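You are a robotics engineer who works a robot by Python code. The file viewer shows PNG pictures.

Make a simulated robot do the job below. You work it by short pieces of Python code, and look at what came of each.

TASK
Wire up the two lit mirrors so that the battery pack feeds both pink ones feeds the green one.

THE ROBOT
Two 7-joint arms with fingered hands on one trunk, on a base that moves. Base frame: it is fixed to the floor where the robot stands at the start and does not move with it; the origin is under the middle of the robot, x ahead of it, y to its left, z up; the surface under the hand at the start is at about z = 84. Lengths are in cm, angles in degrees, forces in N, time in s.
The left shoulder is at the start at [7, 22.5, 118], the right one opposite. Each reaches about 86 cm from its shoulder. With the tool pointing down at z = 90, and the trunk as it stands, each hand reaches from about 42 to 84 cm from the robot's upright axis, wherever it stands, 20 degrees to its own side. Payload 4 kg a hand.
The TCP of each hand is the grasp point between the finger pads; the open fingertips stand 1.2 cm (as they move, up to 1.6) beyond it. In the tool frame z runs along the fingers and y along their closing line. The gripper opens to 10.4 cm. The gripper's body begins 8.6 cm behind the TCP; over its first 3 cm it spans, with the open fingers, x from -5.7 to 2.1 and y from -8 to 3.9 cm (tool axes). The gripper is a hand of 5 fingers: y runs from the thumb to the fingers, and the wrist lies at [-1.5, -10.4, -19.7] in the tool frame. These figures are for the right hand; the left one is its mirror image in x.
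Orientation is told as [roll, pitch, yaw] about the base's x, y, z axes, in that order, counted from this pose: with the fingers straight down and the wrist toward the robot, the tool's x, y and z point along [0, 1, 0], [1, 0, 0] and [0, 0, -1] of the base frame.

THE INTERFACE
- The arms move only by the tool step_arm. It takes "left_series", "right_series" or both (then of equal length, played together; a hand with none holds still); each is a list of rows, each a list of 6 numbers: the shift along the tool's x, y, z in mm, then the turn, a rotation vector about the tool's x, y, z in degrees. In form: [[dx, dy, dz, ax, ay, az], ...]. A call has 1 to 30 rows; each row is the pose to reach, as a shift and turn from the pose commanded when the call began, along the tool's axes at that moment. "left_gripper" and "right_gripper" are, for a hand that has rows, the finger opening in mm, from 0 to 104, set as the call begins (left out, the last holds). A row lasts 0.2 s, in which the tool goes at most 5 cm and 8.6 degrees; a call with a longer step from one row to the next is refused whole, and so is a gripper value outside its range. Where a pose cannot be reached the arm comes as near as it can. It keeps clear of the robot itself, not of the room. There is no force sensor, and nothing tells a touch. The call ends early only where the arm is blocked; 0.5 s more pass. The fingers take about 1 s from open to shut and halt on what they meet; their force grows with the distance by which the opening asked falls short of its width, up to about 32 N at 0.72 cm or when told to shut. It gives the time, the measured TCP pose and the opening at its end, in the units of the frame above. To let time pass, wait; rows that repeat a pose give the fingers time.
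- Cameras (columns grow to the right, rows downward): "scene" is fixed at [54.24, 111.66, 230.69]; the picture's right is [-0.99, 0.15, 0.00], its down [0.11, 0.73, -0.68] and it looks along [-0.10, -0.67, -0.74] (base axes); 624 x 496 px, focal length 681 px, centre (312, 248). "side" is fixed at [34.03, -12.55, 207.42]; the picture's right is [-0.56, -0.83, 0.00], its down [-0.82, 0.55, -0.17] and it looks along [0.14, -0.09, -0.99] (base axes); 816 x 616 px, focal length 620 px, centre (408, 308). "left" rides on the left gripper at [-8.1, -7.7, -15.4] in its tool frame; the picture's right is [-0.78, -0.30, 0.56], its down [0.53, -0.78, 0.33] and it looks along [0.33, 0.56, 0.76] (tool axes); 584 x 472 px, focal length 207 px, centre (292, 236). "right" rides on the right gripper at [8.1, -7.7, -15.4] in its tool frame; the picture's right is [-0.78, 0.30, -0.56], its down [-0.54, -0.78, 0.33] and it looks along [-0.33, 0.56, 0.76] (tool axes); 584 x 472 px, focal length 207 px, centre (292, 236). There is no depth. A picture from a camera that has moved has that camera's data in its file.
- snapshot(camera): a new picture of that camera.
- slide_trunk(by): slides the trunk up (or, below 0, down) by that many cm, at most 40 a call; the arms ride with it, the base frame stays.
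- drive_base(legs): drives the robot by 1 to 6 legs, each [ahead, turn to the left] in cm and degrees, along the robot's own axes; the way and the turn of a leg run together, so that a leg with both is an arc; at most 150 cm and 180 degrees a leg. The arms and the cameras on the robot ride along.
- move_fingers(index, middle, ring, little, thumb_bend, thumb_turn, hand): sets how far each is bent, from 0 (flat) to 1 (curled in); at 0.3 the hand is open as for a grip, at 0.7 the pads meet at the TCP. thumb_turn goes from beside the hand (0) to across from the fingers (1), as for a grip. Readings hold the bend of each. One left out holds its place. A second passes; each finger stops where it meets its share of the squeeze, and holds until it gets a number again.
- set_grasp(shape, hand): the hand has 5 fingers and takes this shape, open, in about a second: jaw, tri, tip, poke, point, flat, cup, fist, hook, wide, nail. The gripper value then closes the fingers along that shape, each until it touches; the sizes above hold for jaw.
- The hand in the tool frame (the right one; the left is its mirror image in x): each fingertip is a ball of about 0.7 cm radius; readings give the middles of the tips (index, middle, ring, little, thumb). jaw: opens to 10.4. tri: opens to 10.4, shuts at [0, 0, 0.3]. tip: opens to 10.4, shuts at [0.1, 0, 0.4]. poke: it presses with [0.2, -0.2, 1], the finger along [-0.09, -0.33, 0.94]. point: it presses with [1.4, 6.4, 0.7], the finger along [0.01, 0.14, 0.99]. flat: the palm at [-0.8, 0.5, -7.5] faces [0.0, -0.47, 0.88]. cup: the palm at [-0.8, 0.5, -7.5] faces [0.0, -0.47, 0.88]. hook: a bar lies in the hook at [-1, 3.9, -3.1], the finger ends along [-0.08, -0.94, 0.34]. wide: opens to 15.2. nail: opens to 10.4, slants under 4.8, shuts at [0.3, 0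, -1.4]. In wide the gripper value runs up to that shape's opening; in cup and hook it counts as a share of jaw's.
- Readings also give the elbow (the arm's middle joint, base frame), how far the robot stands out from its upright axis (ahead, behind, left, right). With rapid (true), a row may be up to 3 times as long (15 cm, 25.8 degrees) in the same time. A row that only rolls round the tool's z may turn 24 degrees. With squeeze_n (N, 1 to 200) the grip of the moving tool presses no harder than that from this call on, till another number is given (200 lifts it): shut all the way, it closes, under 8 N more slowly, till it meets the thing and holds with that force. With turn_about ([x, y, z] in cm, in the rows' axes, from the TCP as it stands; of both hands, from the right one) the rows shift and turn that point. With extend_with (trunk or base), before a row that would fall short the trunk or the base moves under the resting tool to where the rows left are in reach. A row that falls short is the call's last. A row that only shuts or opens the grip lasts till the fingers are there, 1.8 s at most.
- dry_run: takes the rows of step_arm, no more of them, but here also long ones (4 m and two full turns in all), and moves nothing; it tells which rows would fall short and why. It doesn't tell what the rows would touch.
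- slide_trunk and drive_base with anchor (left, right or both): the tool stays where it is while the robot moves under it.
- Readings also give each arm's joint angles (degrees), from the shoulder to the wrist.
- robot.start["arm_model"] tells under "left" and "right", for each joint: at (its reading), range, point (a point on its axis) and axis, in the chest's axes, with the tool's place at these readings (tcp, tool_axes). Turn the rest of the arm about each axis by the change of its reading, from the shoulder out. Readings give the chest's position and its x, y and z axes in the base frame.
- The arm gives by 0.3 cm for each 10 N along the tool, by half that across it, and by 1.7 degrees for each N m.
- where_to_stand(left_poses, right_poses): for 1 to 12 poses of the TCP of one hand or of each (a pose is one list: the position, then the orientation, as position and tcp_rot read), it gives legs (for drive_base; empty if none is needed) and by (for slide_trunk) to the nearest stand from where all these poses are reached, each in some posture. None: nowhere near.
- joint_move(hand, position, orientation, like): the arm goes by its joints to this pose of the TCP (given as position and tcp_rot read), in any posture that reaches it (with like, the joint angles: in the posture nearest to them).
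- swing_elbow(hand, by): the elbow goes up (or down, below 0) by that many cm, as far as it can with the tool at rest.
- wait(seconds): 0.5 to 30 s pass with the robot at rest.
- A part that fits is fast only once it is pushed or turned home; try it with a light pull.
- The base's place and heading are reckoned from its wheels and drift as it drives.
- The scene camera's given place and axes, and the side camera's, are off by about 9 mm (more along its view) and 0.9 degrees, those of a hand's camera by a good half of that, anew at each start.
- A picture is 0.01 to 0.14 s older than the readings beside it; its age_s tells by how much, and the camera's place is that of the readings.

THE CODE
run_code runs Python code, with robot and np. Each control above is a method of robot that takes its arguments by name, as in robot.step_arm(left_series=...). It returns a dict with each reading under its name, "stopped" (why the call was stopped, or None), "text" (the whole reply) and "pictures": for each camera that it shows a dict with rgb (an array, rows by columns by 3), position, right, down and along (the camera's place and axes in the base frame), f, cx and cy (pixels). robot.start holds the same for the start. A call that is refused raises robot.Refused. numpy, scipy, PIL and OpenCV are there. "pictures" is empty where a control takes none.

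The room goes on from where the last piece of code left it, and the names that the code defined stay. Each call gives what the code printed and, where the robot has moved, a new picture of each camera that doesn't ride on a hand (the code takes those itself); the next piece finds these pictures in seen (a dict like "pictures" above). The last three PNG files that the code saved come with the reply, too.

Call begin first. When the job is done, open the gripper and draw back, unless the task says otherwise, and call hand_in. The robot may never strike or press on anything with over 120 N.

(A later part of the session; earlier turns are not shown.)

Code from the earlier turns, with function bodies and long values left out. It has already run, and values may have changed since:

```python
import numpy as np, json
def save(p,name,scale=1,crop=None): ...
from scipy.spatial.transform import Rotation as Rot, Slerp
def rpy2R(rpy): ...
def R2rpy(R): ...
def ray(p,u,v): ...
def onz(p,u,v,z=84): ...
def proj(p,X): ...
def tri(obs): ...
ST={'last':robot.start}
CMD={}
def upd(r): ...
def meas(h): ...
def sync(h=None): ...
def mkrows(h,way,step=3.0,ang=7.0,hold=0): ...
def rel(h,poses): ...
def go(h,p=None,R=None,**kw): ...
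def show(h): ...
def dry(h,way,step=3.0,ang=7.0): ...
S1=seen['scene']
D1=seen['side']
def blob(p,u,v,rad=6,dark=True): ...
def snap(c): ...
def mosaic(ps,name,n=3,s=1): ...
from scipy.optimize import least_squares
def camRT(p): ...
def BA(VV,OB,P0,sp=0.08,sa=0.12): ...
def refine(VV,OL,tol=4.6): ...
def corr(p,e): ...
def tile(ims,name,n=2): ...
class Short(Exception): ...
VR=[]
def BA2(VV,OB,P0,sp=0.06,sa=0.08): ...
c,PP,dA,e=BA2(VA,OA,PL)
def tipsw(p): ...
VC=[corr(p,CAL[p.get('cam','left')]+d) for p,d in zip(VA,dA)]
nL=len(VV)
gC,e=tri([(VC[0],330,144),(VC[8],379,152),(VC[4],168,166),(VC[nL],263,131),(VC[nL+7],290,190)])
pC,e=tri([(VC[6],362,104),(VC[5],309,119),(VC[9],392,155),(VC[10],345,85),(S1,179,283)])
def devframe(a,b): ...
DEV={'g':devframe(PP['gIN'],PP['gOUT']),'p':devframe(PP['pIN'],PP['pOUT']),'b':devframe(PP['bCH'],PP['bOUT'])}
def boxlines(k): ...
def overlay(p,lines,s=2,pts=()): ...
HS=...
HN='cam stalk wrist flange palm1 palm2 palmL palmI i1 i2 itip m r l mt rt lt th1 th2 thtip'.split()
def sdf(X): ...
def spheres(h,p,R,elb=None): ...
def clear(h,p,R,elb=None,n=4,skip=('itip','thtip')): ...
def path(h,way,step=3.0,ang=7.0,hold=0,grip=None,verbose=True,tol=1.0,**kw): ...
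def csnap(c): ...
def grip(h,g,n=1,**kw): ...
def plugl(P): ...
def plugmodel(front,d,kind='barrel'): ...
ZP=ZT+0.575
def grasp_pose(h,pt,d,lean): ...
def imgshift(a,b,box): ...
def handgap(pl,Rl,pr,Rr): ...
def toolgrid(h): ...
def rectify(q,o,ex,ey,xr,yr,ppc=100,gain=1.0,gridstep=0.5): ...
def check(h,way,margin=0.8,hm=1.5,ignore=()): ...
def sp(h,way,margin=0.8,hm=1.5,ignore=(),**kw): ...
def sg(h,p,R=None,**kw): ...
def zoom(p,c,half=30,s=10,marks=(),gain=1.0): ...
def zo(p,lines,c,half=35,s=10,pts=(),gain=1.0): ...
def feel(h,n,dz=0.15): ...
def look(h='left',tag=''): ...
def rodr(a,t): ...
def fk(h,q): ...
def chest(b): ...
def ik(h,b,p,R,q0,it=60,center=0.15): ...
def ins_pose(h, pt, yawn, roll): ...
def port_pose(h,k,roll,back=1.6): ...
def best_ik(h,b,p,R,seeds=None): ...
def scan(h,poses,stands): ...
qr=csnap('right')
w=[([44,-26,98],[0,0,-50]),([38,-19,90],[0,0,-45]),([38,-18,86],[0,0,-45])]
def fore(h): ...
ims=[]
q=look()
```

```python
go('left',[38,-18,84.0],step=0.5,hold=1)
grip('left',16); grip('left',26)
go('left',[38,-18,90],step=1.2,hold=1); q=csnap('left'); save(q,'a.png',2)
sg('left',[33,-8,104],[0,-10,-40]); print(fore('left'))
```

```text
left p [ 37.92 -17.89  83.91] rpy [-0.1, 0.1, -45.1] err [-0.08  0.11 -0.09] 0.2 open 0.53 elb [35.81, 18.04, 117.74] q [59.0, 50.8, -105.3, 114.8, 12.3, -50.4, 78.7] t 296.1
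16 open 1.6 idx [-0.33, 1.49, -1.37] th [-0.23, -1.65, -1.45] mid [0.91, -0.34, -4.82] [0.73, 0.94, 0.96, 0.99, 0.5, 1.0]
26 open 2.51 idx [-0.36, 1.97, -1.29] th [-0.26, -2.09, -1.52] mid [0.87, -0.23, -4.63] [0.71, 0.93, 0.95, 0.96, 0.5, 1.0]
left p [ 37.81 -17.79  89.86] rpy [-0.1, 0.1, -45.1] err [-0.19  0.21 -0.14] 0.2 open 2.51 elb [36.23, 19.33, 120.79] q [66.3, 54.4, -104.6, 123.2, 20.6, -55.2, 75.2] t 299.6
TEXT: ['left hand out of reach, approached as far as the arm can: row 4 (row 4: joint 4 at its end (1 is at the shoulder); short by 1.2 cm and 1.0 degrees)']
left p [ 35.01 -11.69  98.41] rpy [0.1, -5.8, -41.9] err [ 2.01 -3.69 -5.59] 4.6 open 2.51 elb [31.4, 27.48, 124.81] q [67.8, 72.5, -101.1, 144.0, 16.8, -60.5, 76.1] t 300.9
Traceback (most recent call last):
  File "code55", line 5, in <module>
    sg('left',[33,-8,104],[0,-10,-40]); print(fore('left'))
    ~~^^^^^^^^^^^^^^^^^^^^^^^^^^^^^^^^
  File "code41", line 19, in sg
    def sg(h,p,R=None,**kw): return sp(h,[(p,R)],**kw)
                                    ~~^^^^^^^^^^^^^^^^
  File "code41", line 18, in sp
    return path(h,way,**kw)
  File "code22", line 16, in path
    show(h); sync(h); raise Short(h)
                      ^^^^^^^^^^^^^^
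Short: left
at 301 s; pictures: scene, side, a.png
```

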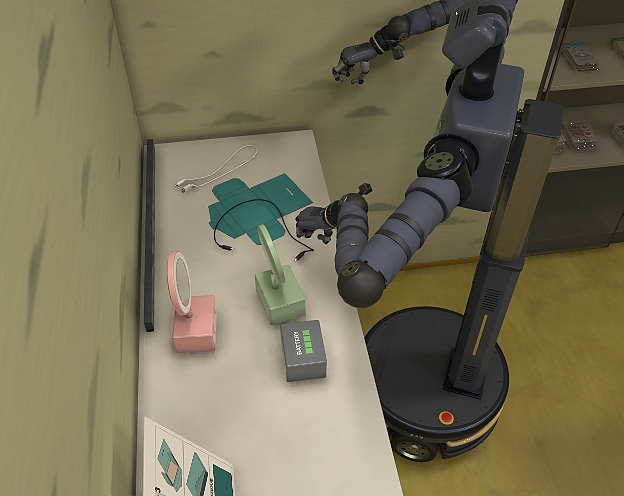

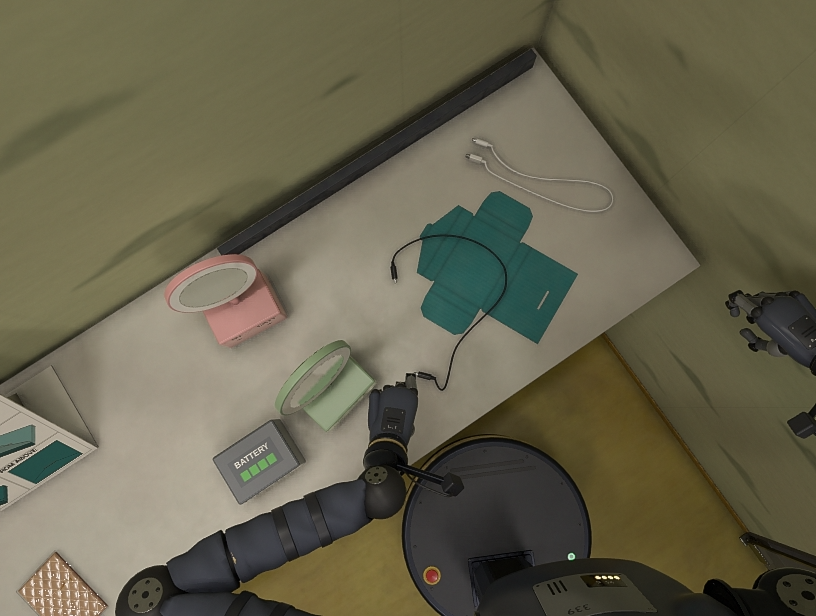

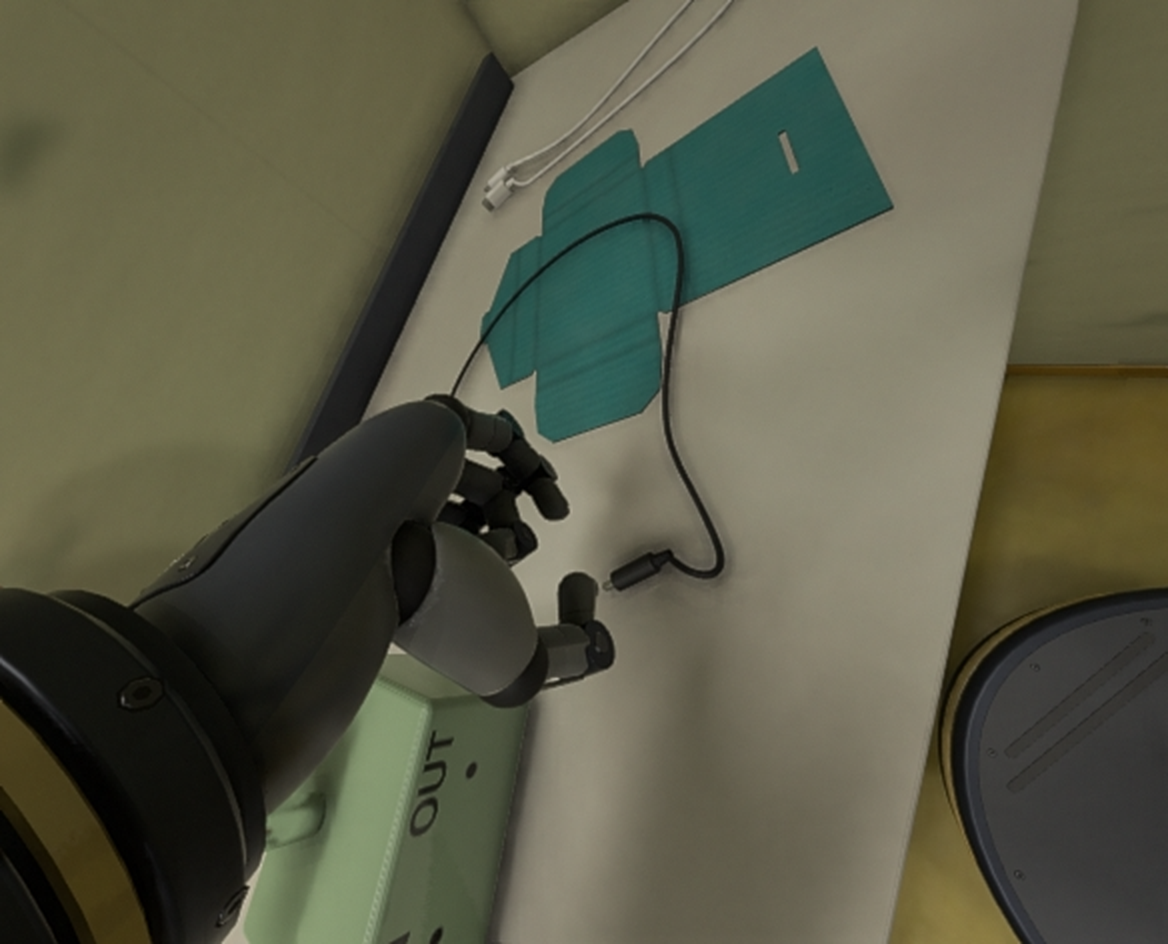

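```python
r=upd(robot.slide_trunk(by=12)); sync()
sg('left',[40,-14,121],[0,-10,-30])
# low shelf front edge from two earlier views
print('shelf corner',tri([(qr,180,338),(VC[1],0,0)])[0] if False else '')
for z in (10,15,20,25): print(z,onz(qr,180,338,z),onz(qr,0,273,z),onz(VC[3],400,43,z),onz(VC[3],584,262,z))
scan('right',[port_pose('right','pOUT',-61)],[(x,y,hd,z) for x,y,hd in [(0,0,0),(6,0,0),(6,-10,0),(6,-10,15),(6,-20,15)] for z in (112,122,132)])
```

```text
TEXT: ['left hand out of reach, approached as far as the arm can: row 1 (row 1: joint 4 at its end (1 is at the shoulder); short by 2.1 cm and 2.0 degrees)']
left p [ 35.63 -11.99 111.18] rpy [0.1, -5.6, -40.9] err [-4.37  2.01 -9.82] 11.7 open 2.51 elb [31.75, 27.08, 137.25] q [70.5, 72.0, -101.9, 143.7, 18.8, -61.3, 76.6] t 303.6
Traceback (most recent call last):
  File "code56", line 3, in <module>
    sg('left',[40,-14,121],[0,-10,-30])
    ~~^^^^^^^^^^^^^^^^^^^^^^^^^^^^^^^^^
  File "code41", line 19, in sg
    def sg(h,p,R=None,**kw): return sp(h,[(p,R)],**kw)
                                    ~~^^^^^^^^^^^^^^^^
  File "code41", line 18, in sp
    return path(h,way,**kw)
  File "code22", line 16, in path
    show(h); sync(h); raise Short(h)
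                      ^^^^^^^^^^^^^^
Short: left
at 304 s; pictures: scene, side
```

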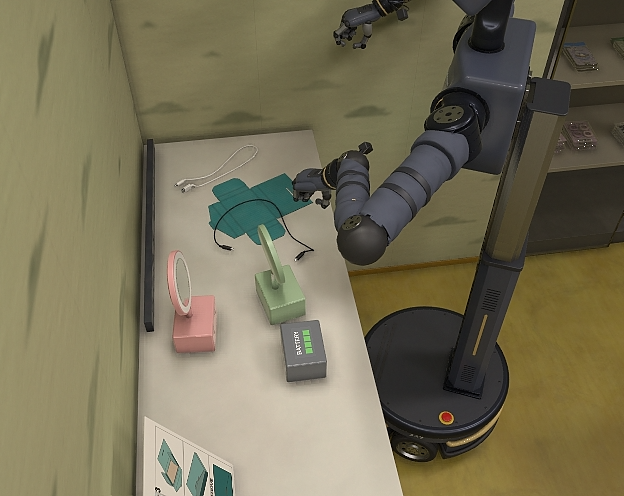

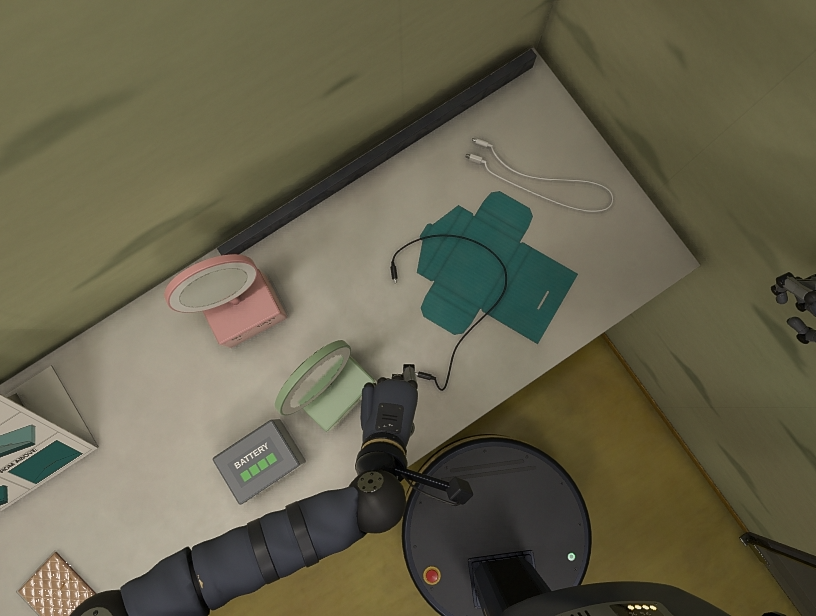

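```python
sp('left',[([42,-19,113],[0,0,-35]),([46,-16,121],[0,0,-30])])
for z in (10,15,20,25): print(z,onz(qr,180,338,z),onz(qr,0,273,z),onz(VC[3],400,43,z),onz(VC[3],584,262,z))
scan('right',[port_pose('right','pOUT',-61)],[(x,y,hd,z) for x,y,hd in [(0,0,0),(6,0,0),(6,-10,0),(6,-10,15),(6,-20,15)] for z in (112,122,132)])
```

```text
left p [ 45.88 -15.92 120.92] rpy [-0.3, -0.5, -30.2] err [-0.12  0.08 -0.08] 0.6 open 2.51 elb [35.99, 21.65, 141.41] q [88.6, 61.3, -90.9, 125.8, 54.4, -71.3, 66.8] t 305.8
10 [ 43.41 -72.44  10.  ] [41.51  1.91 10.  ] [ 43.29 -85.44  10.  ] [47.34 22.01 10.  ]
15 [ 41.94 -71.68  15.  ] [40.12 -0.24 15.  ] [ 41.53 -79.53  15.  ] [45.36 21.81 15.  ]
20 [ 40.47 -70.93  20.  ] [38.73 -2.39 20.  ] [ 39.77 -73.62  20.  ] [43.37 21.61 20.  ]
25 [ 39.01 -70.17  25.  ] [37.33 -4.54 25.  ] [ 38.02 -67.71  25.  ] [41.38 21.4  25.  ]
(0, 0, 0, 112) 26 [74, 21, -73, 75, 86, -76, 146] e[37, -33, 104] c[(1.3, 'gdisc', 'fore')]
(0, 0, 0, 122) 32 [62, 18, -71, 68, 77, -70, 139] e[36, -31, 108] c[(0.9, 'gdisc', 'fore')]
(0, 0, 0, 132) 35 [55, 12, -70, 54, 75, -62, 129] e[34, -28, 114] c[(0.3, 'gdisc', 'fore')]
(6, 0, 0, 112) 15 [70, 27, -72, 92, 82, -76, 156] e[42, -36, 102] c[(38.7, 'wall2', 'fore')]
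(6, 0, 0, 122) 22 [56, 24, -68, 86, 71, -73, 149] e[39, -34, 105] c[(1.8, 'gdisc', 'fore')]
(6, 0, 0, 132) 32 [47, 19, -67, 73, 65, -64, 140] e[37, -32, 111] c[(1.2, 'gdisc', 'fore')]
(6, -10, 0, 112) 11 [68, 10, -69, 82, 74, -79, 161] e[44, -37, 100] c[(37.8, 'wall2', 'fore')]
(6, -10, 0, 122) 19 [55, 8, -65, 75, 62, -75, 153] e[40, -35, 104] c[(2.1, 'gdisc', 'fore')]
(6, -10, 0, 132) 26 [48, 4, -66, 62, 58, -65, 143] e[38, -33, 110] c[(1.5, 'gdisc', 'fore')]
(6, -10, 15, 112) 2 [61, 31, -61, 98, 71, -81, 169] e[48, -38, 99] c[(36.3, 'wall2', 'fore')]
(6, -10, 15, 122) 11 [46, 26, -54, 92, 59, -78, 160] e[44, -37, 102] c[(37.6, 'wall2', 'fore')]
(6, -10, 15, 132) 20 [37, 22, -54, 80, 53, -68, 151] e[40, -35, 108] c[(2.1, 'gdisc', 'fore')]
(6, -20, 15, 112) 3 [60, 12, -56, 84, 61, -86, 169] e[48, -37, 97] c[(37.0, 'wall2', 'fore')]
(6, -20, 15, 122) 11 [48, 9, -52, 78, 50, -80, 160] e[44, -37, 101] c[(37.8, 'wall2', 'fore')]
(6, -20, 15, 132) 19 [42, 6, -54, 65, 46, -68, 152] e[41, -36, 108] c[(38.9, 'wall2', 'fore')]
at 306 s; pictures: scene, side
```

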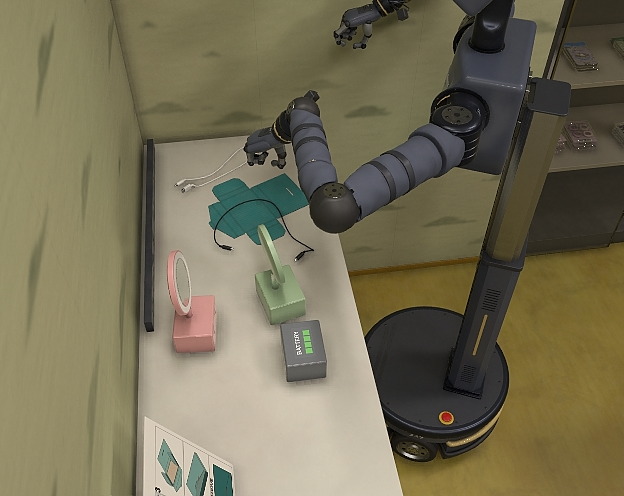

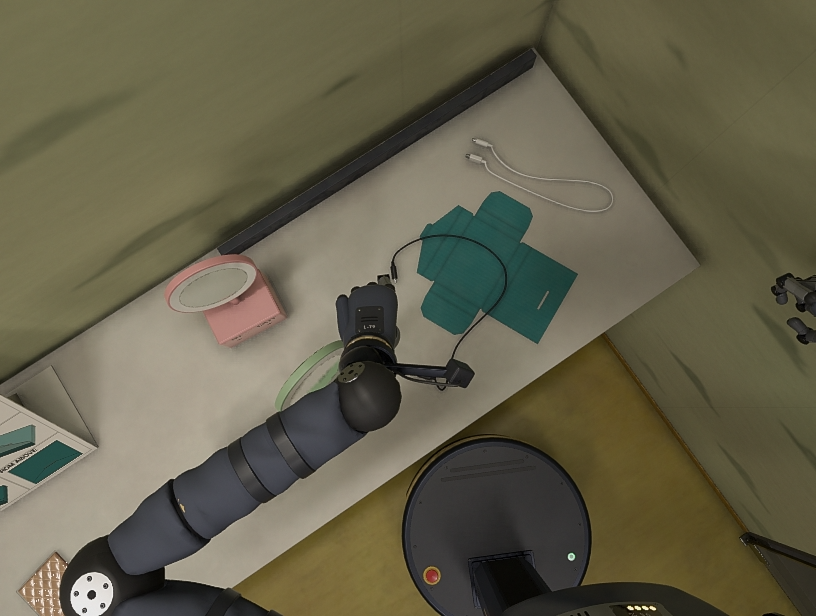

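```python
print(CMD['right'][0])
r=upd(robot.drive_base(legs=[[0,57],[15.5,0],[0,-31]])); sync(); show('left'); show('right'); print(r['robot x, y, heading'],r['chest position'])
l=csnap('left'); q=csnap('right')
al=boxlines('g')+boxlines('p')+boxlines('b')
overlay(q,al,pts=list(PP.values())).save('a.png'); overlay(l,al,pts=list(PP.values())).save('b.png')
```

```text
[ 17.4  -61.09 124.01]
left p [ 55.88  14.92 120.96] rpy [-0.4, -0.4, -5.0] err [0. 0. 0.] 0.0 open 2.51 elb [30.6, 44.8, 141.16] q [88.5, 61.2, -90.7, 125.8, 54.4, -71.4, 66.8] t 311.7
right p [ 49.1  -38.03 123.91] rpy [0.2, -15.3, 25.1] err [0. 0. 0.] 0.0 open 2.22 elb [9.72, -60.13, 147.65] q [32.3, 102.7, -42.2, 131.2, 78.6, -24.5, 16.7] t 311.7
[5.25, -5.35, -1.0] [5.29, -5.15, 141.81]
at 312 s; pictures: scene, side, a.png, b.png
```

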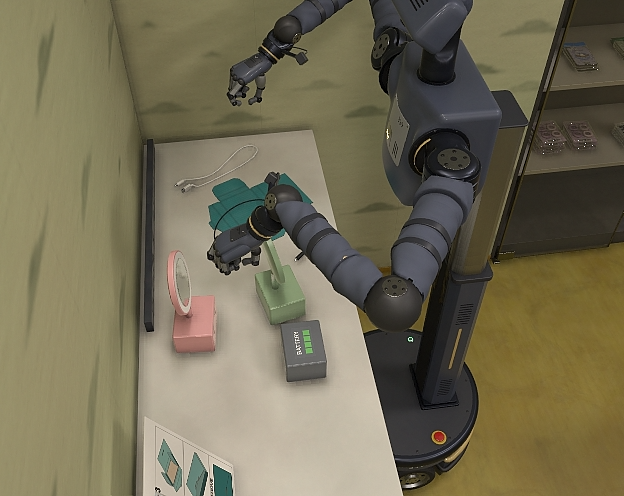

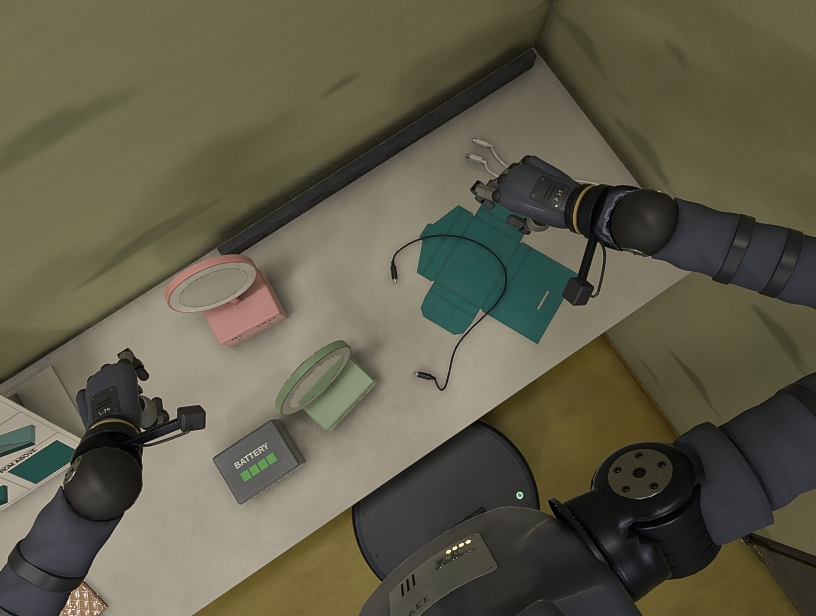

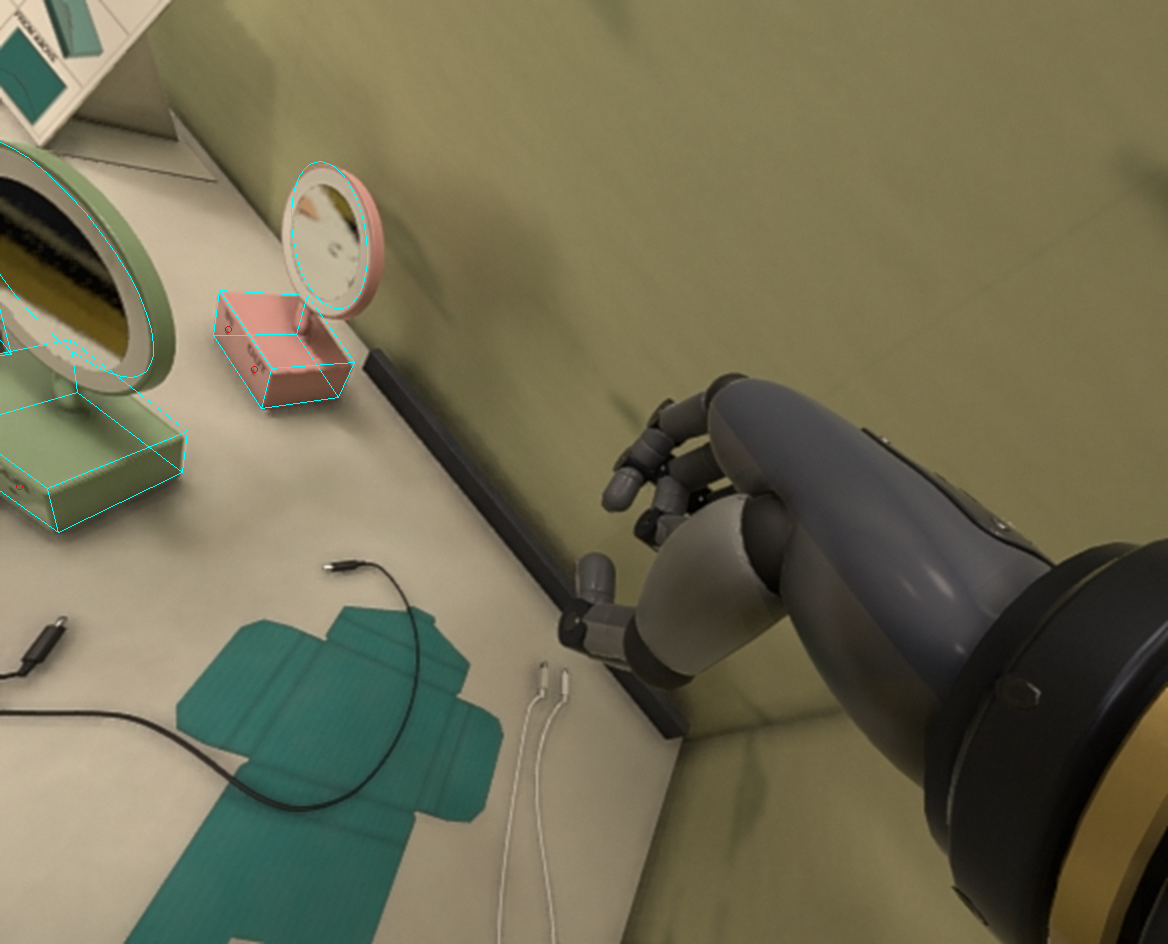

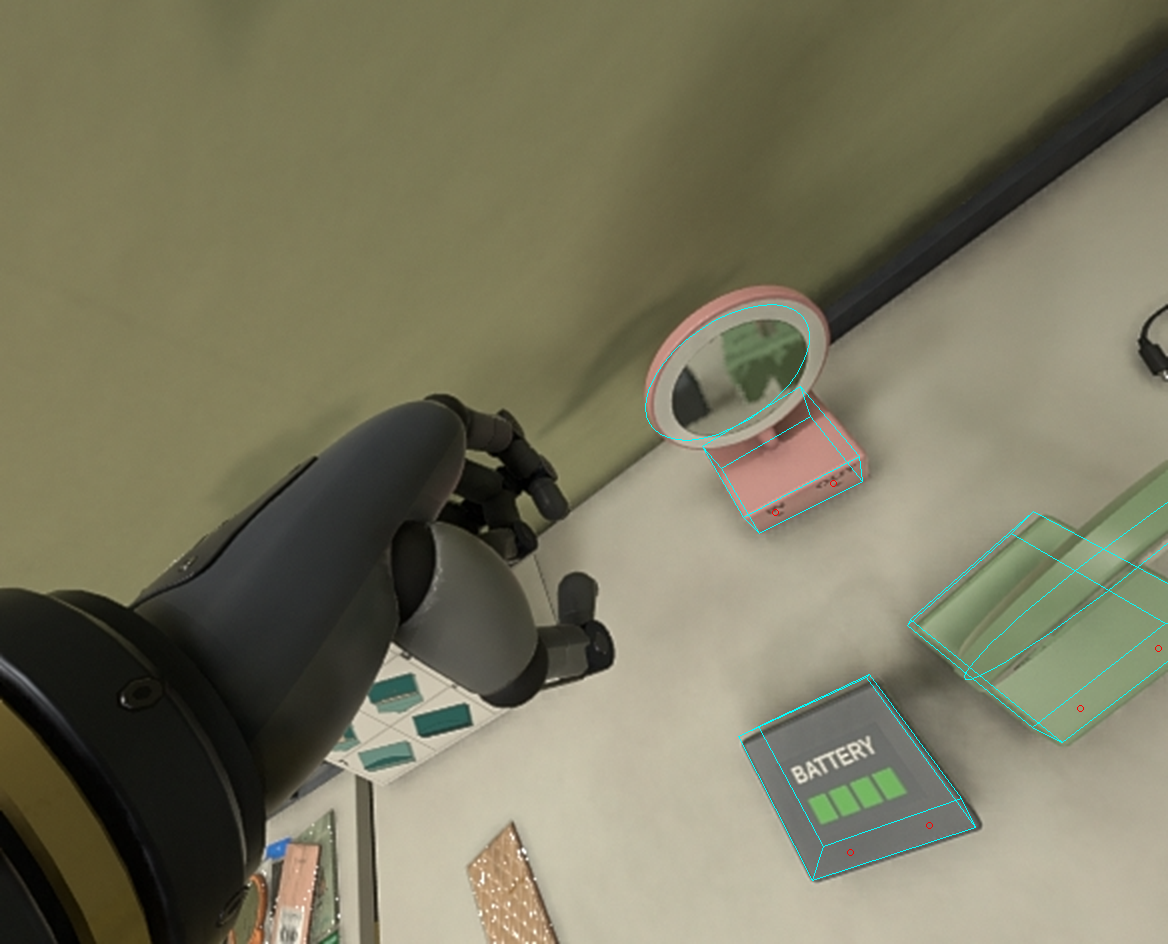

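```python
def fitdisc(views,c0,yaw0):
    def f(x):
        n=Rot.from_euler('zy',[0,0]).as_matrix(); n=rodr([0,0,1],np.radians(x[3]))@rodr([0,1,0],np.radians(x[4]))@[1,0,0]; res=[]
        for p,pts in views:
            for u,v in pts:
                o,d=ray(p,u/2,v/2); X=o+d*((x[:3]-o)@n)/(d@n); res.append(np.linalg.norm(X-x[:3])-x[5])
        return res
    s=least_squares(f,[*c0,yaw0,10,7.2],loss='soft_l1',f_scale=0.1); print(s.x,np.std(s.fun)); return s.x
dp=fitdisc([(l,[(652,405),(690,330),(760,297),(815,310),(826,350),(790,410),(720,445),(670,440)]),(q,[(284,235),(295,180),(320,166),(355,195),(372,250),(365,295),(343,313),(310,300)]),(VC[6],[(658,205),(690,140),(735,129),(785,160),(793,205),(765,265),(715,286),(670,262)]),(VC[10],[(620,170),(645,105),(700,82),(720,90),(630,225),(680,260),(740,235)])],pC,-6)
dg=fitdisc([(VC[nL+7],[(490,375),(520,305),(580,281),(650,310),(673,375),(650,440),(580,477),(515,445)]),(VC[6],[(865,70),(880,160),(945,220),(1030,190),(1080,100),(1085,20)]),(VC[10],[(738,20),(745,110),(790,185),(860,210),(950,180),(1010,90),(1025,10)]),(VC[0],[(553,290),(580,215),(665,181),(750,215),(768,280),(740,360),(660,396),(580,365)]),(q,[(60,190),(120,265),(152,340),(140,380),(95,385)])],gC,12)
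for k,x in (('p',dp),('g',dg)): print(k,DEV[k][1].T@(x[:3]-DEV[k][0]))
def disclines(x,th=1.6,r=7.5):
    Rr=rodr([0,0,1],np.radians(x[3]))@rodr([0,1,0],np.radians(x[4])); a=np.linspace(0,2*np.pi,50)
    return [x[:3]+np.stack([0*a+t,r*np.cos(a),r*np.sin(a)],1)@Rr.T for t in (0,th)]
al=disclines(dp)+disclines(dg)
overlay(q,al).save('a.png'); overlay(l,al).save('b.png')
```

```text
[ 69.23   3.38 104.8   -3.65   6.94   7.41] 0.3021546514523845
[ 46.42  -2.39 104.7   11.21   4.13   7.44] 0.2612557667506467
p [ 6.   -0.1  16.65]
g [ 5.93  0.14 16.57]
at 312 s; pictures: a.png, b.png
```

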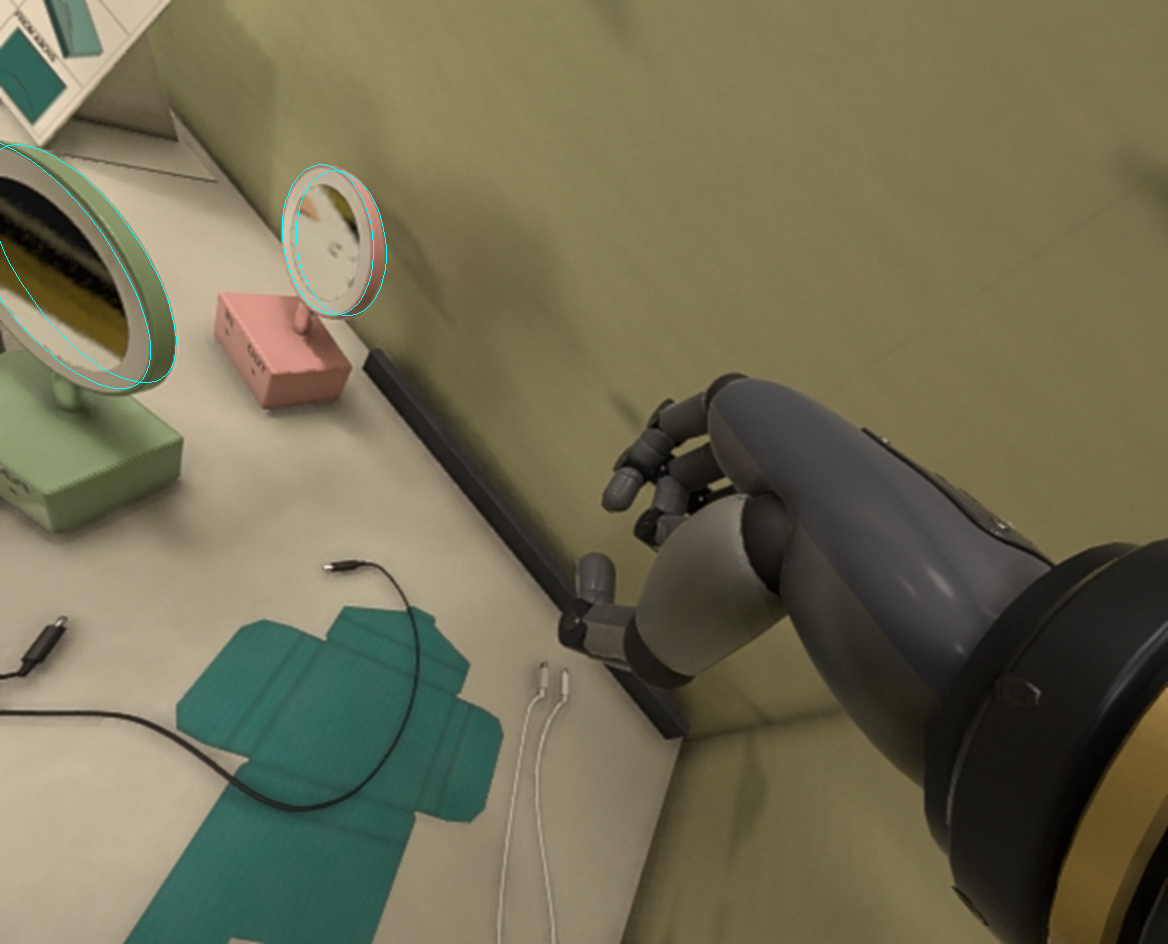

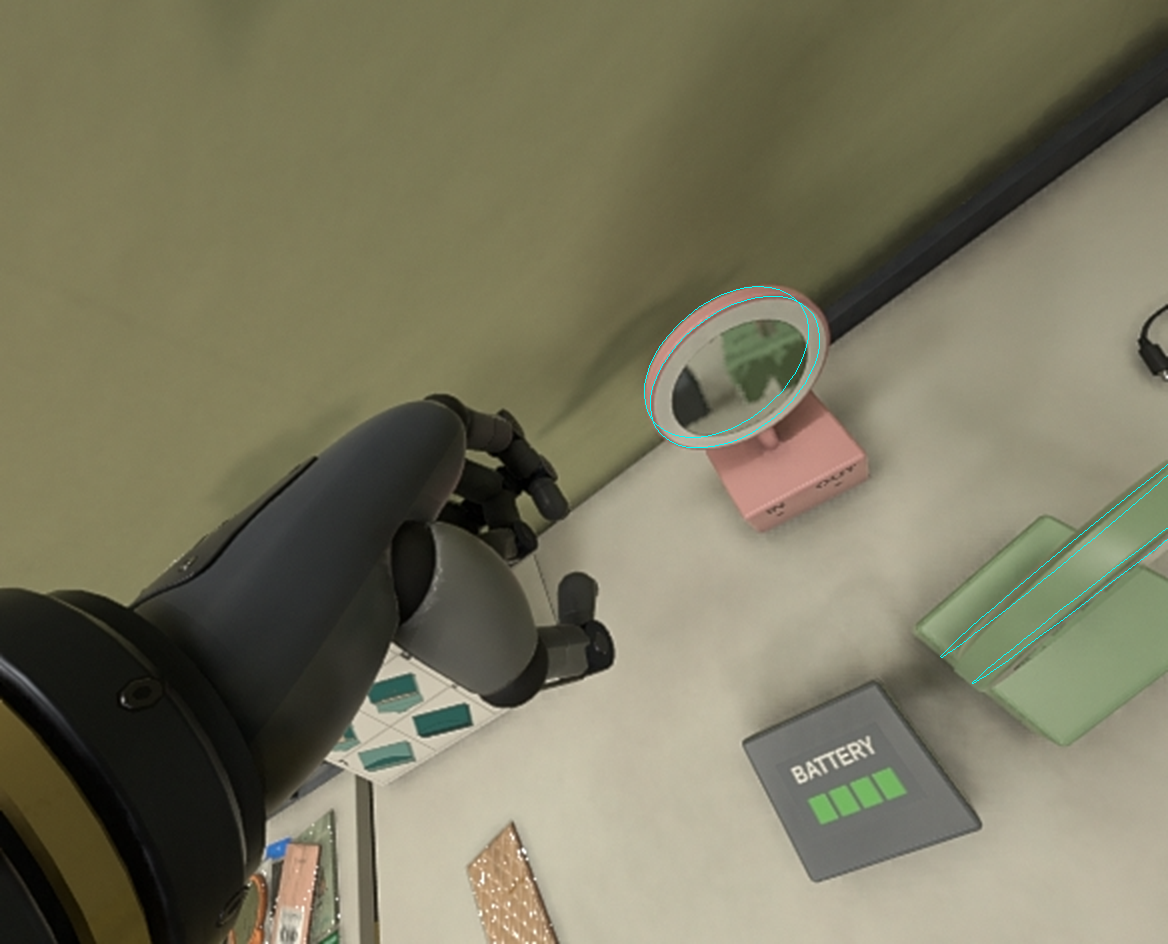

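```python
def sdf(X):
    out={}
    for k,(o,Rd) in DEV.items():
        q=(X-o)@Rd; d=np.abs(q-[5,0,-0.25])-[5,6.1,3.75]
        out[k+'box']=np.linalg.norm(np.maximum(d,0),axis=-1)+np.minimum(d.max(-1),0)
        if k!='b':
            w=(q-[6.8,0,16.6])@rodr([0,1,0],np.radians(6))
            d=np.stack([np.abs(w[...,0])-1.0,np.hypot(w[...,1],w[...,2])-7.6],-1)
            out[k+'disc']=np.linalg.norm(np.maximum(d,0),axis=-1)+np.minimum(d.max(-1),0)
            out[k+'stem']=np.linalg.norm(q-np.stack([0*q[...,0]+6.5,0*q[...,0],np.clip(q[...,2],3,10)],-1),axis=-1)-0.9
    out['table']=np.where(X[...,0]>23,X[...,2]-84.15,99); out['wall']=np.where(X[...,2]<90,79,83)-X[...,0]; out['wall2']=X[...,1]+79
    d=np.abs(X-[71,58,96])-[11,16,13]; out['sign']=np.linalg.norm(np.maximum(d,0),axis=-1)+np.minimum(d.max(-1),0)
    return out
HS[0]=[8.5,-8.4,-16.3,2.5]; HS[2,3]=3.9; HS[3,3]=3.8
def spheres(h,p,R,elb=None):
    S=HS.copy()
    if h=='left': S[:,0]*=-1
    X=p+S[:,:3]@R.T; r=S[:,3]; n=list(HN)
    if elb is not None:
        t=np.linspace(0.08,1,12); X=np.r_[X,X[2]+(np.array(elb)-X[2])*t[:,None]]; r=np.r_[r,3.7+1.5*t]; n+=['fore']*12
    return X,r,n
print(onz(D1,97,448),onz(D1,52,366),tri([(S1,146,417),(VR[0],45,80)])[0] if 0 else '')
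CAMT={}
for h,p_ in (('left',l),('right',q)):
    pos,R=p_['meas']; Rc,t=camRT(p_); CAMT[h]=(R.T@(t-pos),R.T@Rc); print(h,CAMT[h][0])
def viewpose(h,campos,target,px,Rref):
    tc,Rc=CAMT[h]; v=Rc@np.array([(px[0]-292)/207.3,(px[1]-236)/207.3,1]); v/=np.linalg.norm(v)
    Rref=rpy2R(Rref) if np.shape(Rref)==(3,) else Rref
    w=np.array(target,float)-campos; w/=np.linalg.norm(w); a=Rref@v; ax=np.cross(a,w)
    R=rodr(ax/np.linalg.norm(ax),np.arctan2(np.linalg.norm(ax),a@w))@Rref
    return np.array(campos)-R@tc,R
for cp in ([51,14,98],[53,17,96],[55,19,95]):
    for px in ((420,230),(480,200)):
        p,R=viewpose('left',cp,PP['pOUT'],px,[20,-20,-30]); print(cp,px,p,R2rpy(R),clear('left',p,R,n=3,skip=()) if 0 else clear('left',p,R,n=3,skip=('mt',)))
```

```text
[62.55 41.19 84.  ] [81.52 40.81 84.  ] 
left [ -8.32  -7.58 -15.23]
right [  7.97  -7.97 -14.74]
[51, 14, 98] (420, 230) [68.49 10.44 91.66] [  1.73 -40.96 -40.95] [(1.0, 'pbox', 'thtip'), (1.9, 'pdisc', 'i1'), (4.3, 'pstem', 'i2')]
[51, 14, 98] (480, 200) [69.08 14.38 92.37] [  6.56 -41.38 -32.39] [(3.8, 'pdisc', 'i1'), (4.3, 'pbox', 'itip'), (4.7, 'bbox', 'cam')]
[53, 17, 96] (420, 230) [69.73 10.11 90.4 ] [ -6.74 -46.46 -43.36] [(0.4, 'pbox', 'itip'), (2.7, 'pdisc', 'i1'), (4.2, 'bbox', 'cam')]
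[53, 17, 96] (480, 200) [70.85 14.03 90.4 ] [ -3.78 -45.6  -33.24] [(3.6, 'pbox', 'itip'), (4.1, 'bbox', 'cam'), (4.4, 'table', 'th2')]
[55, 19, 95] (420, 230) [70.63  9.8  89.54] [-13.95 -48.45 -44.54] [(-0.4, 'pbox', 'itip'), (3.2, 'table', 'th2'), (3.6, 'pdisc', 'i1')]
[55, 19, 95] (480, 200) [72.16 13.57 89.1 ] [-11.52 -46.57 -34.06] [(3.0, 'table', 'th2'), (3.4, 'pbox', 'itip'), (5.2, 'bbox', 'cam')]
at 312 s; pictures: none, as the robot has not moved
```

```python
sg('left',[58,24,121],[0,-15,-15])
for h in ('left','right'): print(clear(h,CMD[h][0]-[0,0,16],CMD[h][1],np.array(ST['last'][h+'_elbow'])-[0,0,16]))
r=upd(robot.slide_trunk(by=-16)); sync()
VP=[]
for p_,r_ in [([62,24,99],[5,-35,-25]),([69,15,93],[6.5,-41,-32]),([71,17,91],[-4,-45,-33])]:
    sg('left',p_,r_,margin=2,hold=2); print(fore('left')); VP.append(csnap('left'))
for p_,r_ in [([58,-24,100],[0,-20,35]),([66,-16,93],[0,-30,45])]:
    sg('right',p_,r_,margin=2,hold=2); print(fore('right')); VP.append(csnap('right'))
tile([overlay(x,[],1,pts=list(PP.values())) for x in VP],'a.png',3)
```

```text
left p [ 57.89  24.02 121.02] rpy [0.2, -14.8, -15.0] err [-0.11  0.02  0.02] 0.3 open 2.51 elb [20.49, 49.57, 140.69] q [82.4, 81.3, -90.6, 124.3, 48.9, -41.7, 47.0] t 313.1
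[(12.6, 'sign', 'palmL'), (14.5, 'pdisc', 'i2'), (15.5, 'gdisc', 'cam'), (15.6, 'bbox', 'th2')]
[(13.7, 'wall2', 'fore'), (24.5, 'table', 'th2'), (26.5, 'gdisc', 'i2'), (30.5, 'wall', 'l')]
left p [61.9  23.8  98.93] rpy [4.6, -35.2, -24.9] err [-0.1  -0.2  -0.07] 0.4 open 2.55 elb [20.11, 48.93, 120.78] q [51.3, 77.9, -78.6, 113.7, -25.5, -17.7, 99.1] t 317.2
[(15.1, 'sign'), (16.3, 'bbox')]
left p [68.81 14.78 92.92] rpy [6.5, -41.2, -32.2] err [-0.19 -0.22 -0.08] 0.3 open 2.55 elb [27.09, 42.8, 110.77] q [40.3, 54.5, -67.2, 95.0, -48.3, -13.6, 107.2] t 318.7
[(6.6, 'bbox'), (12.9, 'table')]
left p [70.98 16.86 90.82] rpy [-3.9, -45.2, -33.3] err [-0.02 -0.14 -0.18] 0.3 open 2.55 elb [23.93, 35.09, 100.6] q [19.9, 34.6, -21.3, 76.9, -62.5, 26.3, 101.3] t 320.0
[(7.7, 'bbox'), (8.4, 'sign')]
right p [ 57.94 -24.01  99.81] rpy [0.0, -20.0, 35.0] err [-0.06 -0.01 -0.19] 0.0 open 2.22 elb [22.46, -55.8, 112.02] q [35.0, 60.4, -45.3, 119.4, 51.5, -40.8, 17.5] t 322.1
[(18.0, 'wall2'), (22.5, 'gdisc')]
right p [ 65.95 -15.77  92.97] rpy [0.0, -30.0, 44.8] err [-0.05  0.23 -0.03] 0.2 open 2.22 elb [29.04, -49.1, 107.66] q [41.7, 42.9, -58.8, 93.5, 67.6, -20.1, -12.0] t 323.6
[(16.8, 'table'), (17.0, 'gdisc')]
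at 324 s; pictures: scene, side, a.png
```

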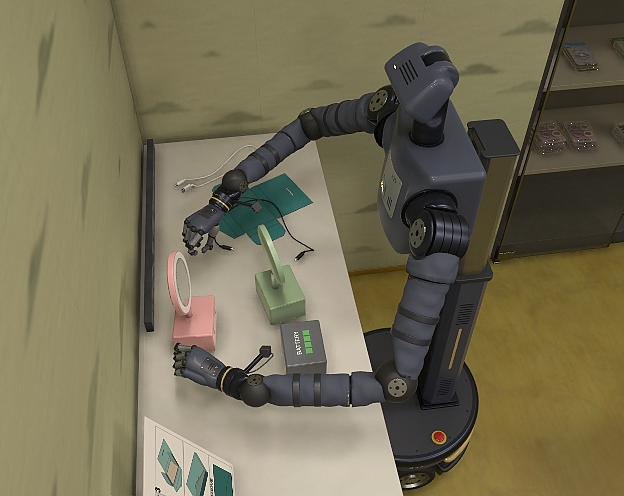

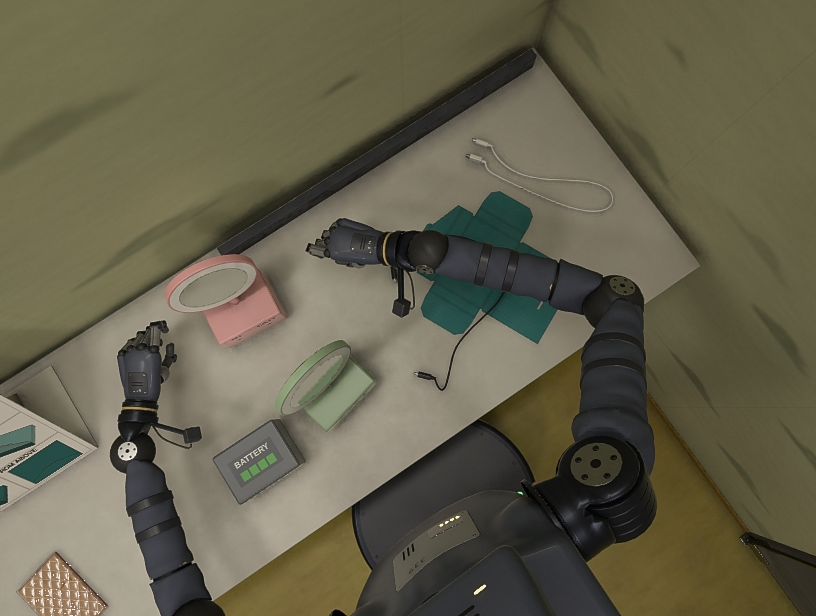

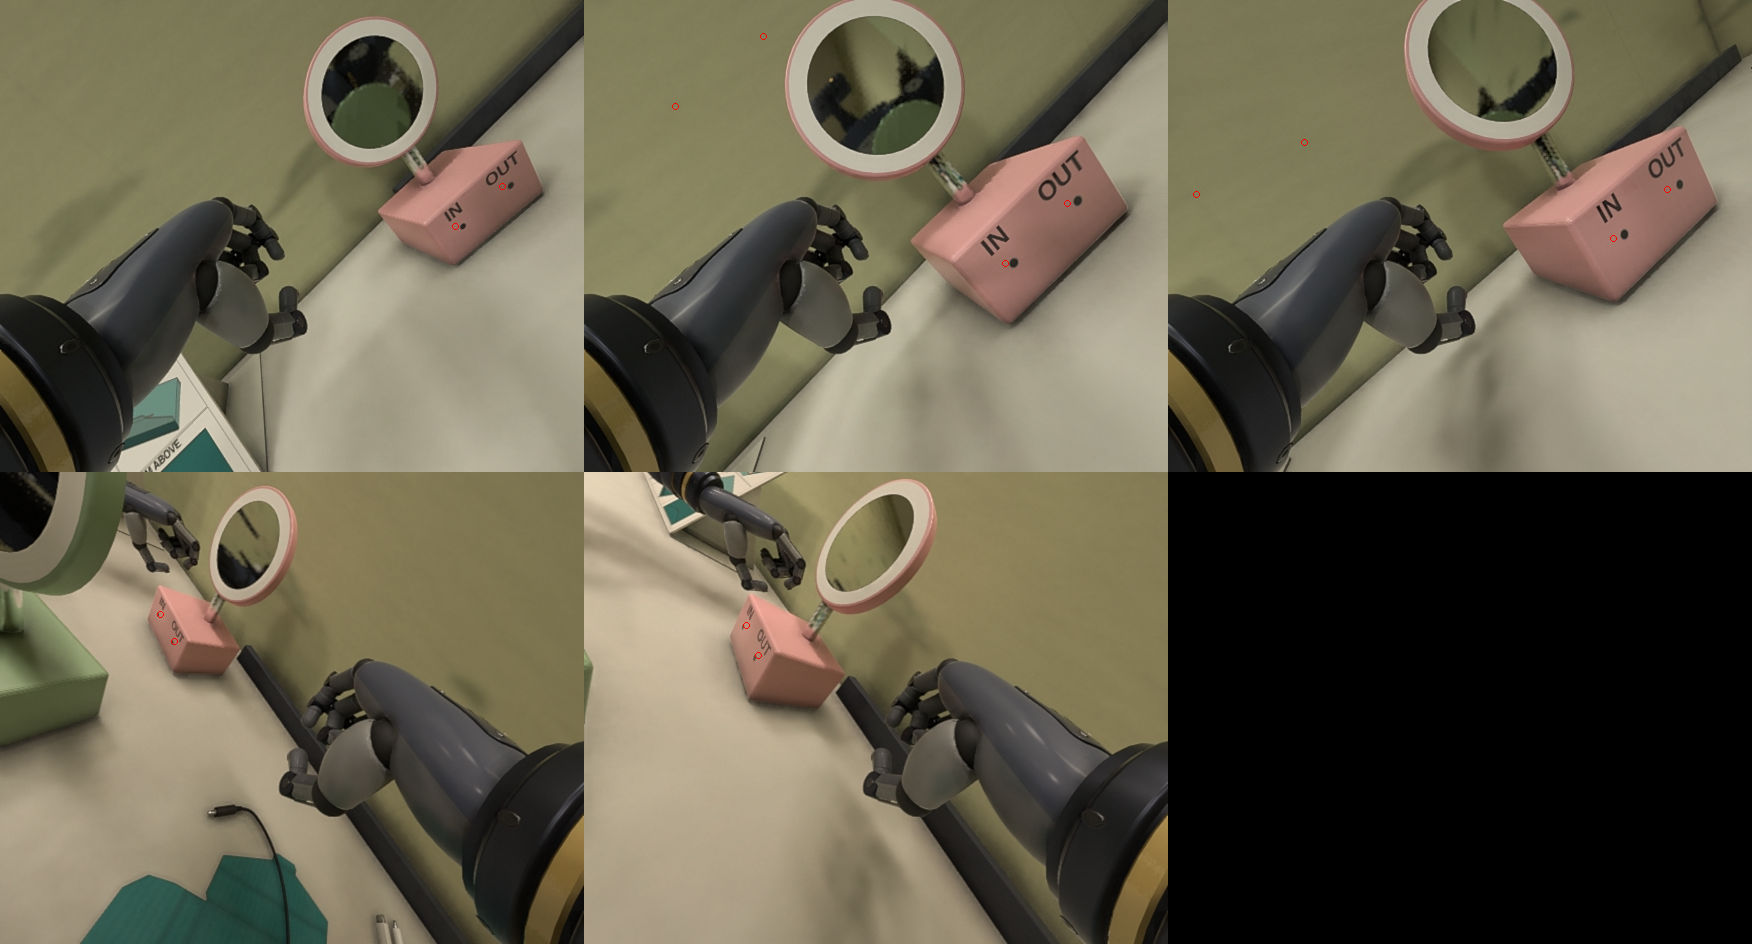

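```python
seeds={'pIN':[(0,463,226),(1,429,262),(2,456,234),(4,160,155)],'pOUT':[(0,511,185),(1,493,201),(2,511,184),(4,172,186)]}
NEW={}
for k,o in seeds.items():
    ob=[(VP[i],*(blob(VP[i],u,v,rad=9 if i in(1,2) else 6 if i==0 else 4)+0.5)) for i,u,v in o]
    X,e=tri(ob); print(k,X,X-PP[k],e); print('  left only',tri(ob[:3])); NEW[k]=X
tile([zo(VP[3],[],onz(VP[3],225,338,ZP),gain=1.3),zo(VP[4],[],PP['pOUT'],pts=list(NEW.values())),zo(VP[2],[],NEW['pOUT'],pts=list(NEW.values()))],'a.png',2)
```

```text
pIN [63.12  6.92 88.02] [-0.48 -0.38 -0.11] [array([-0.3, -0.6]), array([ 1.3, -0.8]), array([-0.5,  2. ]), array([-0. , -0.4])]
  left only (array([62.71,  7.27, 88.41]), [array([-0.5, -0.2]), array([0.1, 0.1]), array([0.7, 0.2])])
pOUT [62.46  0.51 88.02] [-0.46 -0.42 -0.15] [array([-0.1, -0.7]), array([ 1.2, -0.6]), array([-0.4,  1.9]), array([ 0. , -0.4])]
  left only (array([62.13,  0.99, 88.35]), [array([-0.7, -0.1]), array([ 0.3, -0.2]), array([0.7, 0.2])])
at 324 s; pictures: a.png
```

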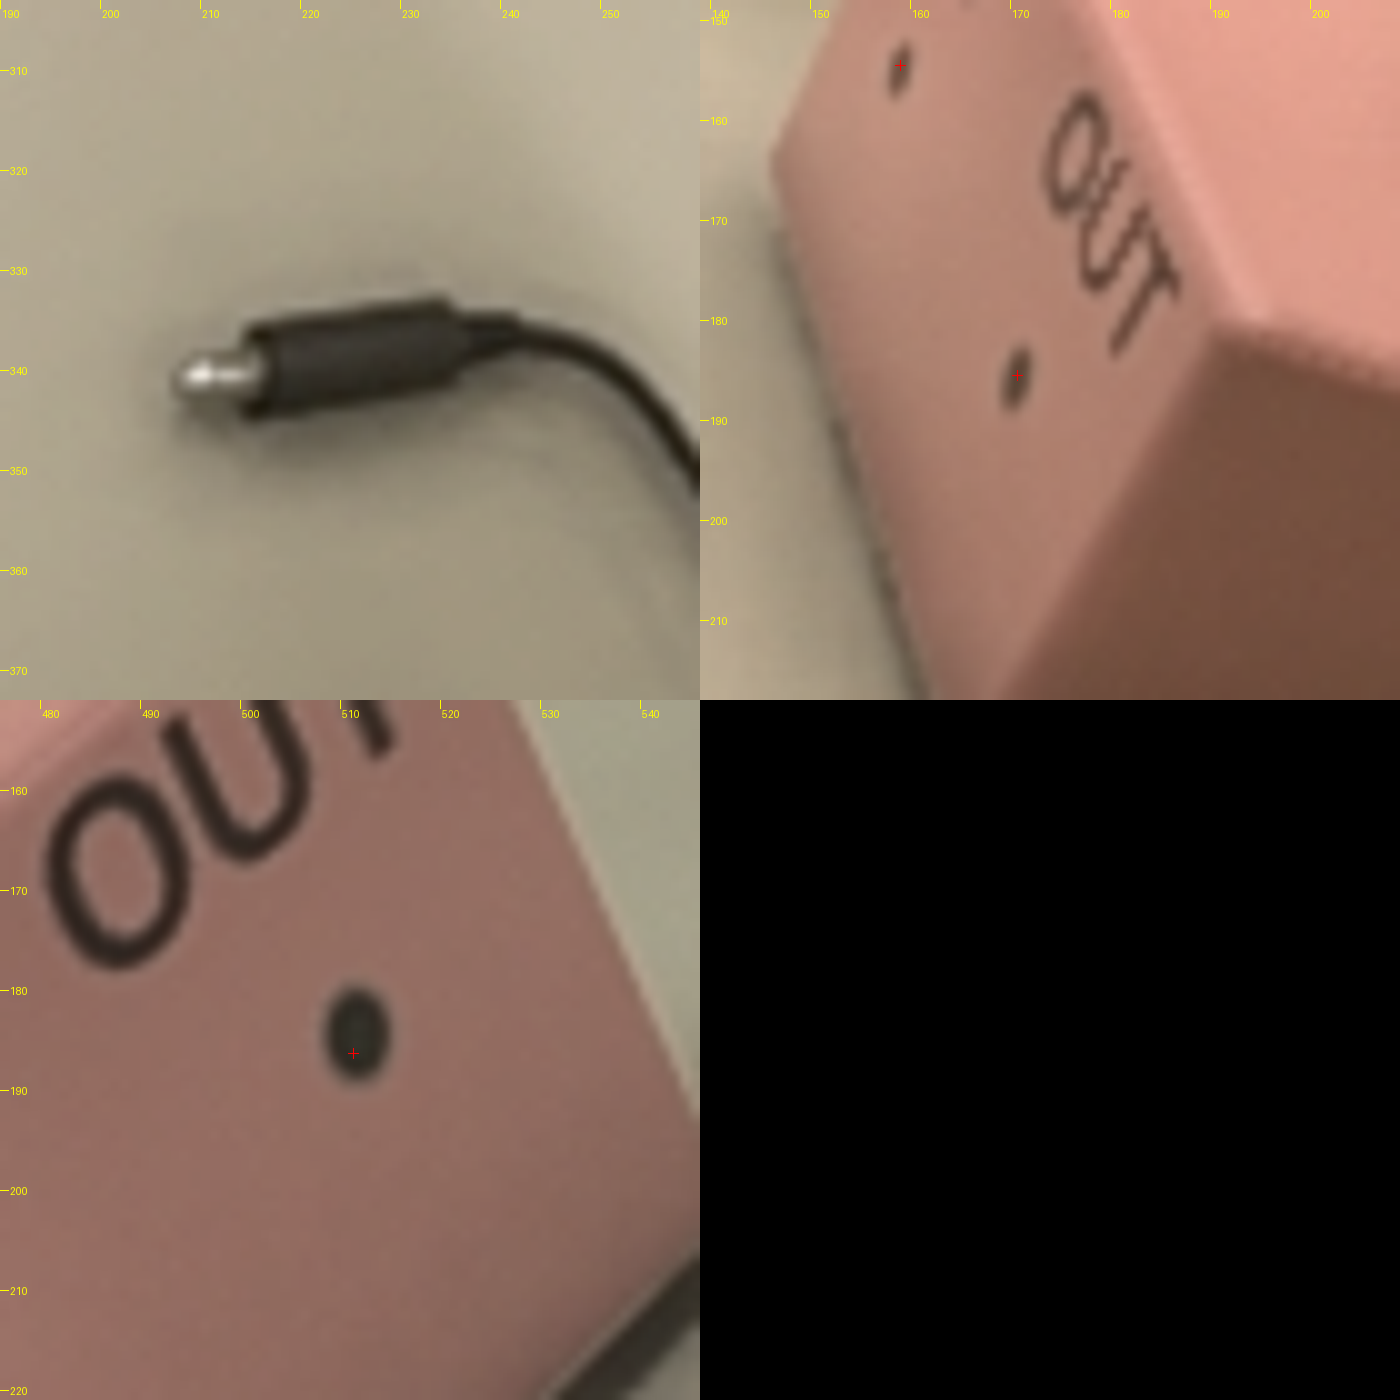

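```python
PP0={k:v.copy() for k,v in PP.items()}
def shiftmap(d):
    for k in PP: PP[k]=PP[k]+d
    rebuild()
def rebuild():
    DEV['g']=devframe(PP['gIN'],PP['gOUT']);DEV['p']=devframe(PP['pIN'],PP['pOUT']);DEV['b']=devframe(PP['bCH'],PP['bOUT'])
shiftmap(np.array([-0.47,-0.4,-0.05]))
pI,RI=port_pose('right','pOUT',-61,back=3.2); print(pI,R2rpy(RI),clear('right',pI,RI,[40,-35,104],n=5,skip=('mt',)))
w=[([61,-24,93],rpy2R([0,0,58])),([61,-24,93],RI)]
print(check('right',w)); r=dry('right',w+[(pI+[0,-8,1],RI),(pI,RI)],step=4,ang=8.5)
```

```text
[59.05  1.92 87.38] [ -0.    61.   -96.06] [(0.5, 'table', 'i2'), (1.6, 'gbox', 'palmL'), (2.0, 'gdisc', 'fore'), (2.2, 'pbox', 'i2'), (2.5, 'pdisc', 'cam')]
((6.2, 'table', 'i2'), (np.float64(30.5), 'i2', 'i2'), np.True_)
every row is in reach
right fingertips at the last pose, as now bent (base frame): [[59.2, -0.2, 86.4], [57.8, -1.9, 89.9], [56.1, -2.2, 90.6], [55.0, -2.7, 91.0], [59.4, 1.5, 89.7]]
at 324 s; pictures: scene, side
```

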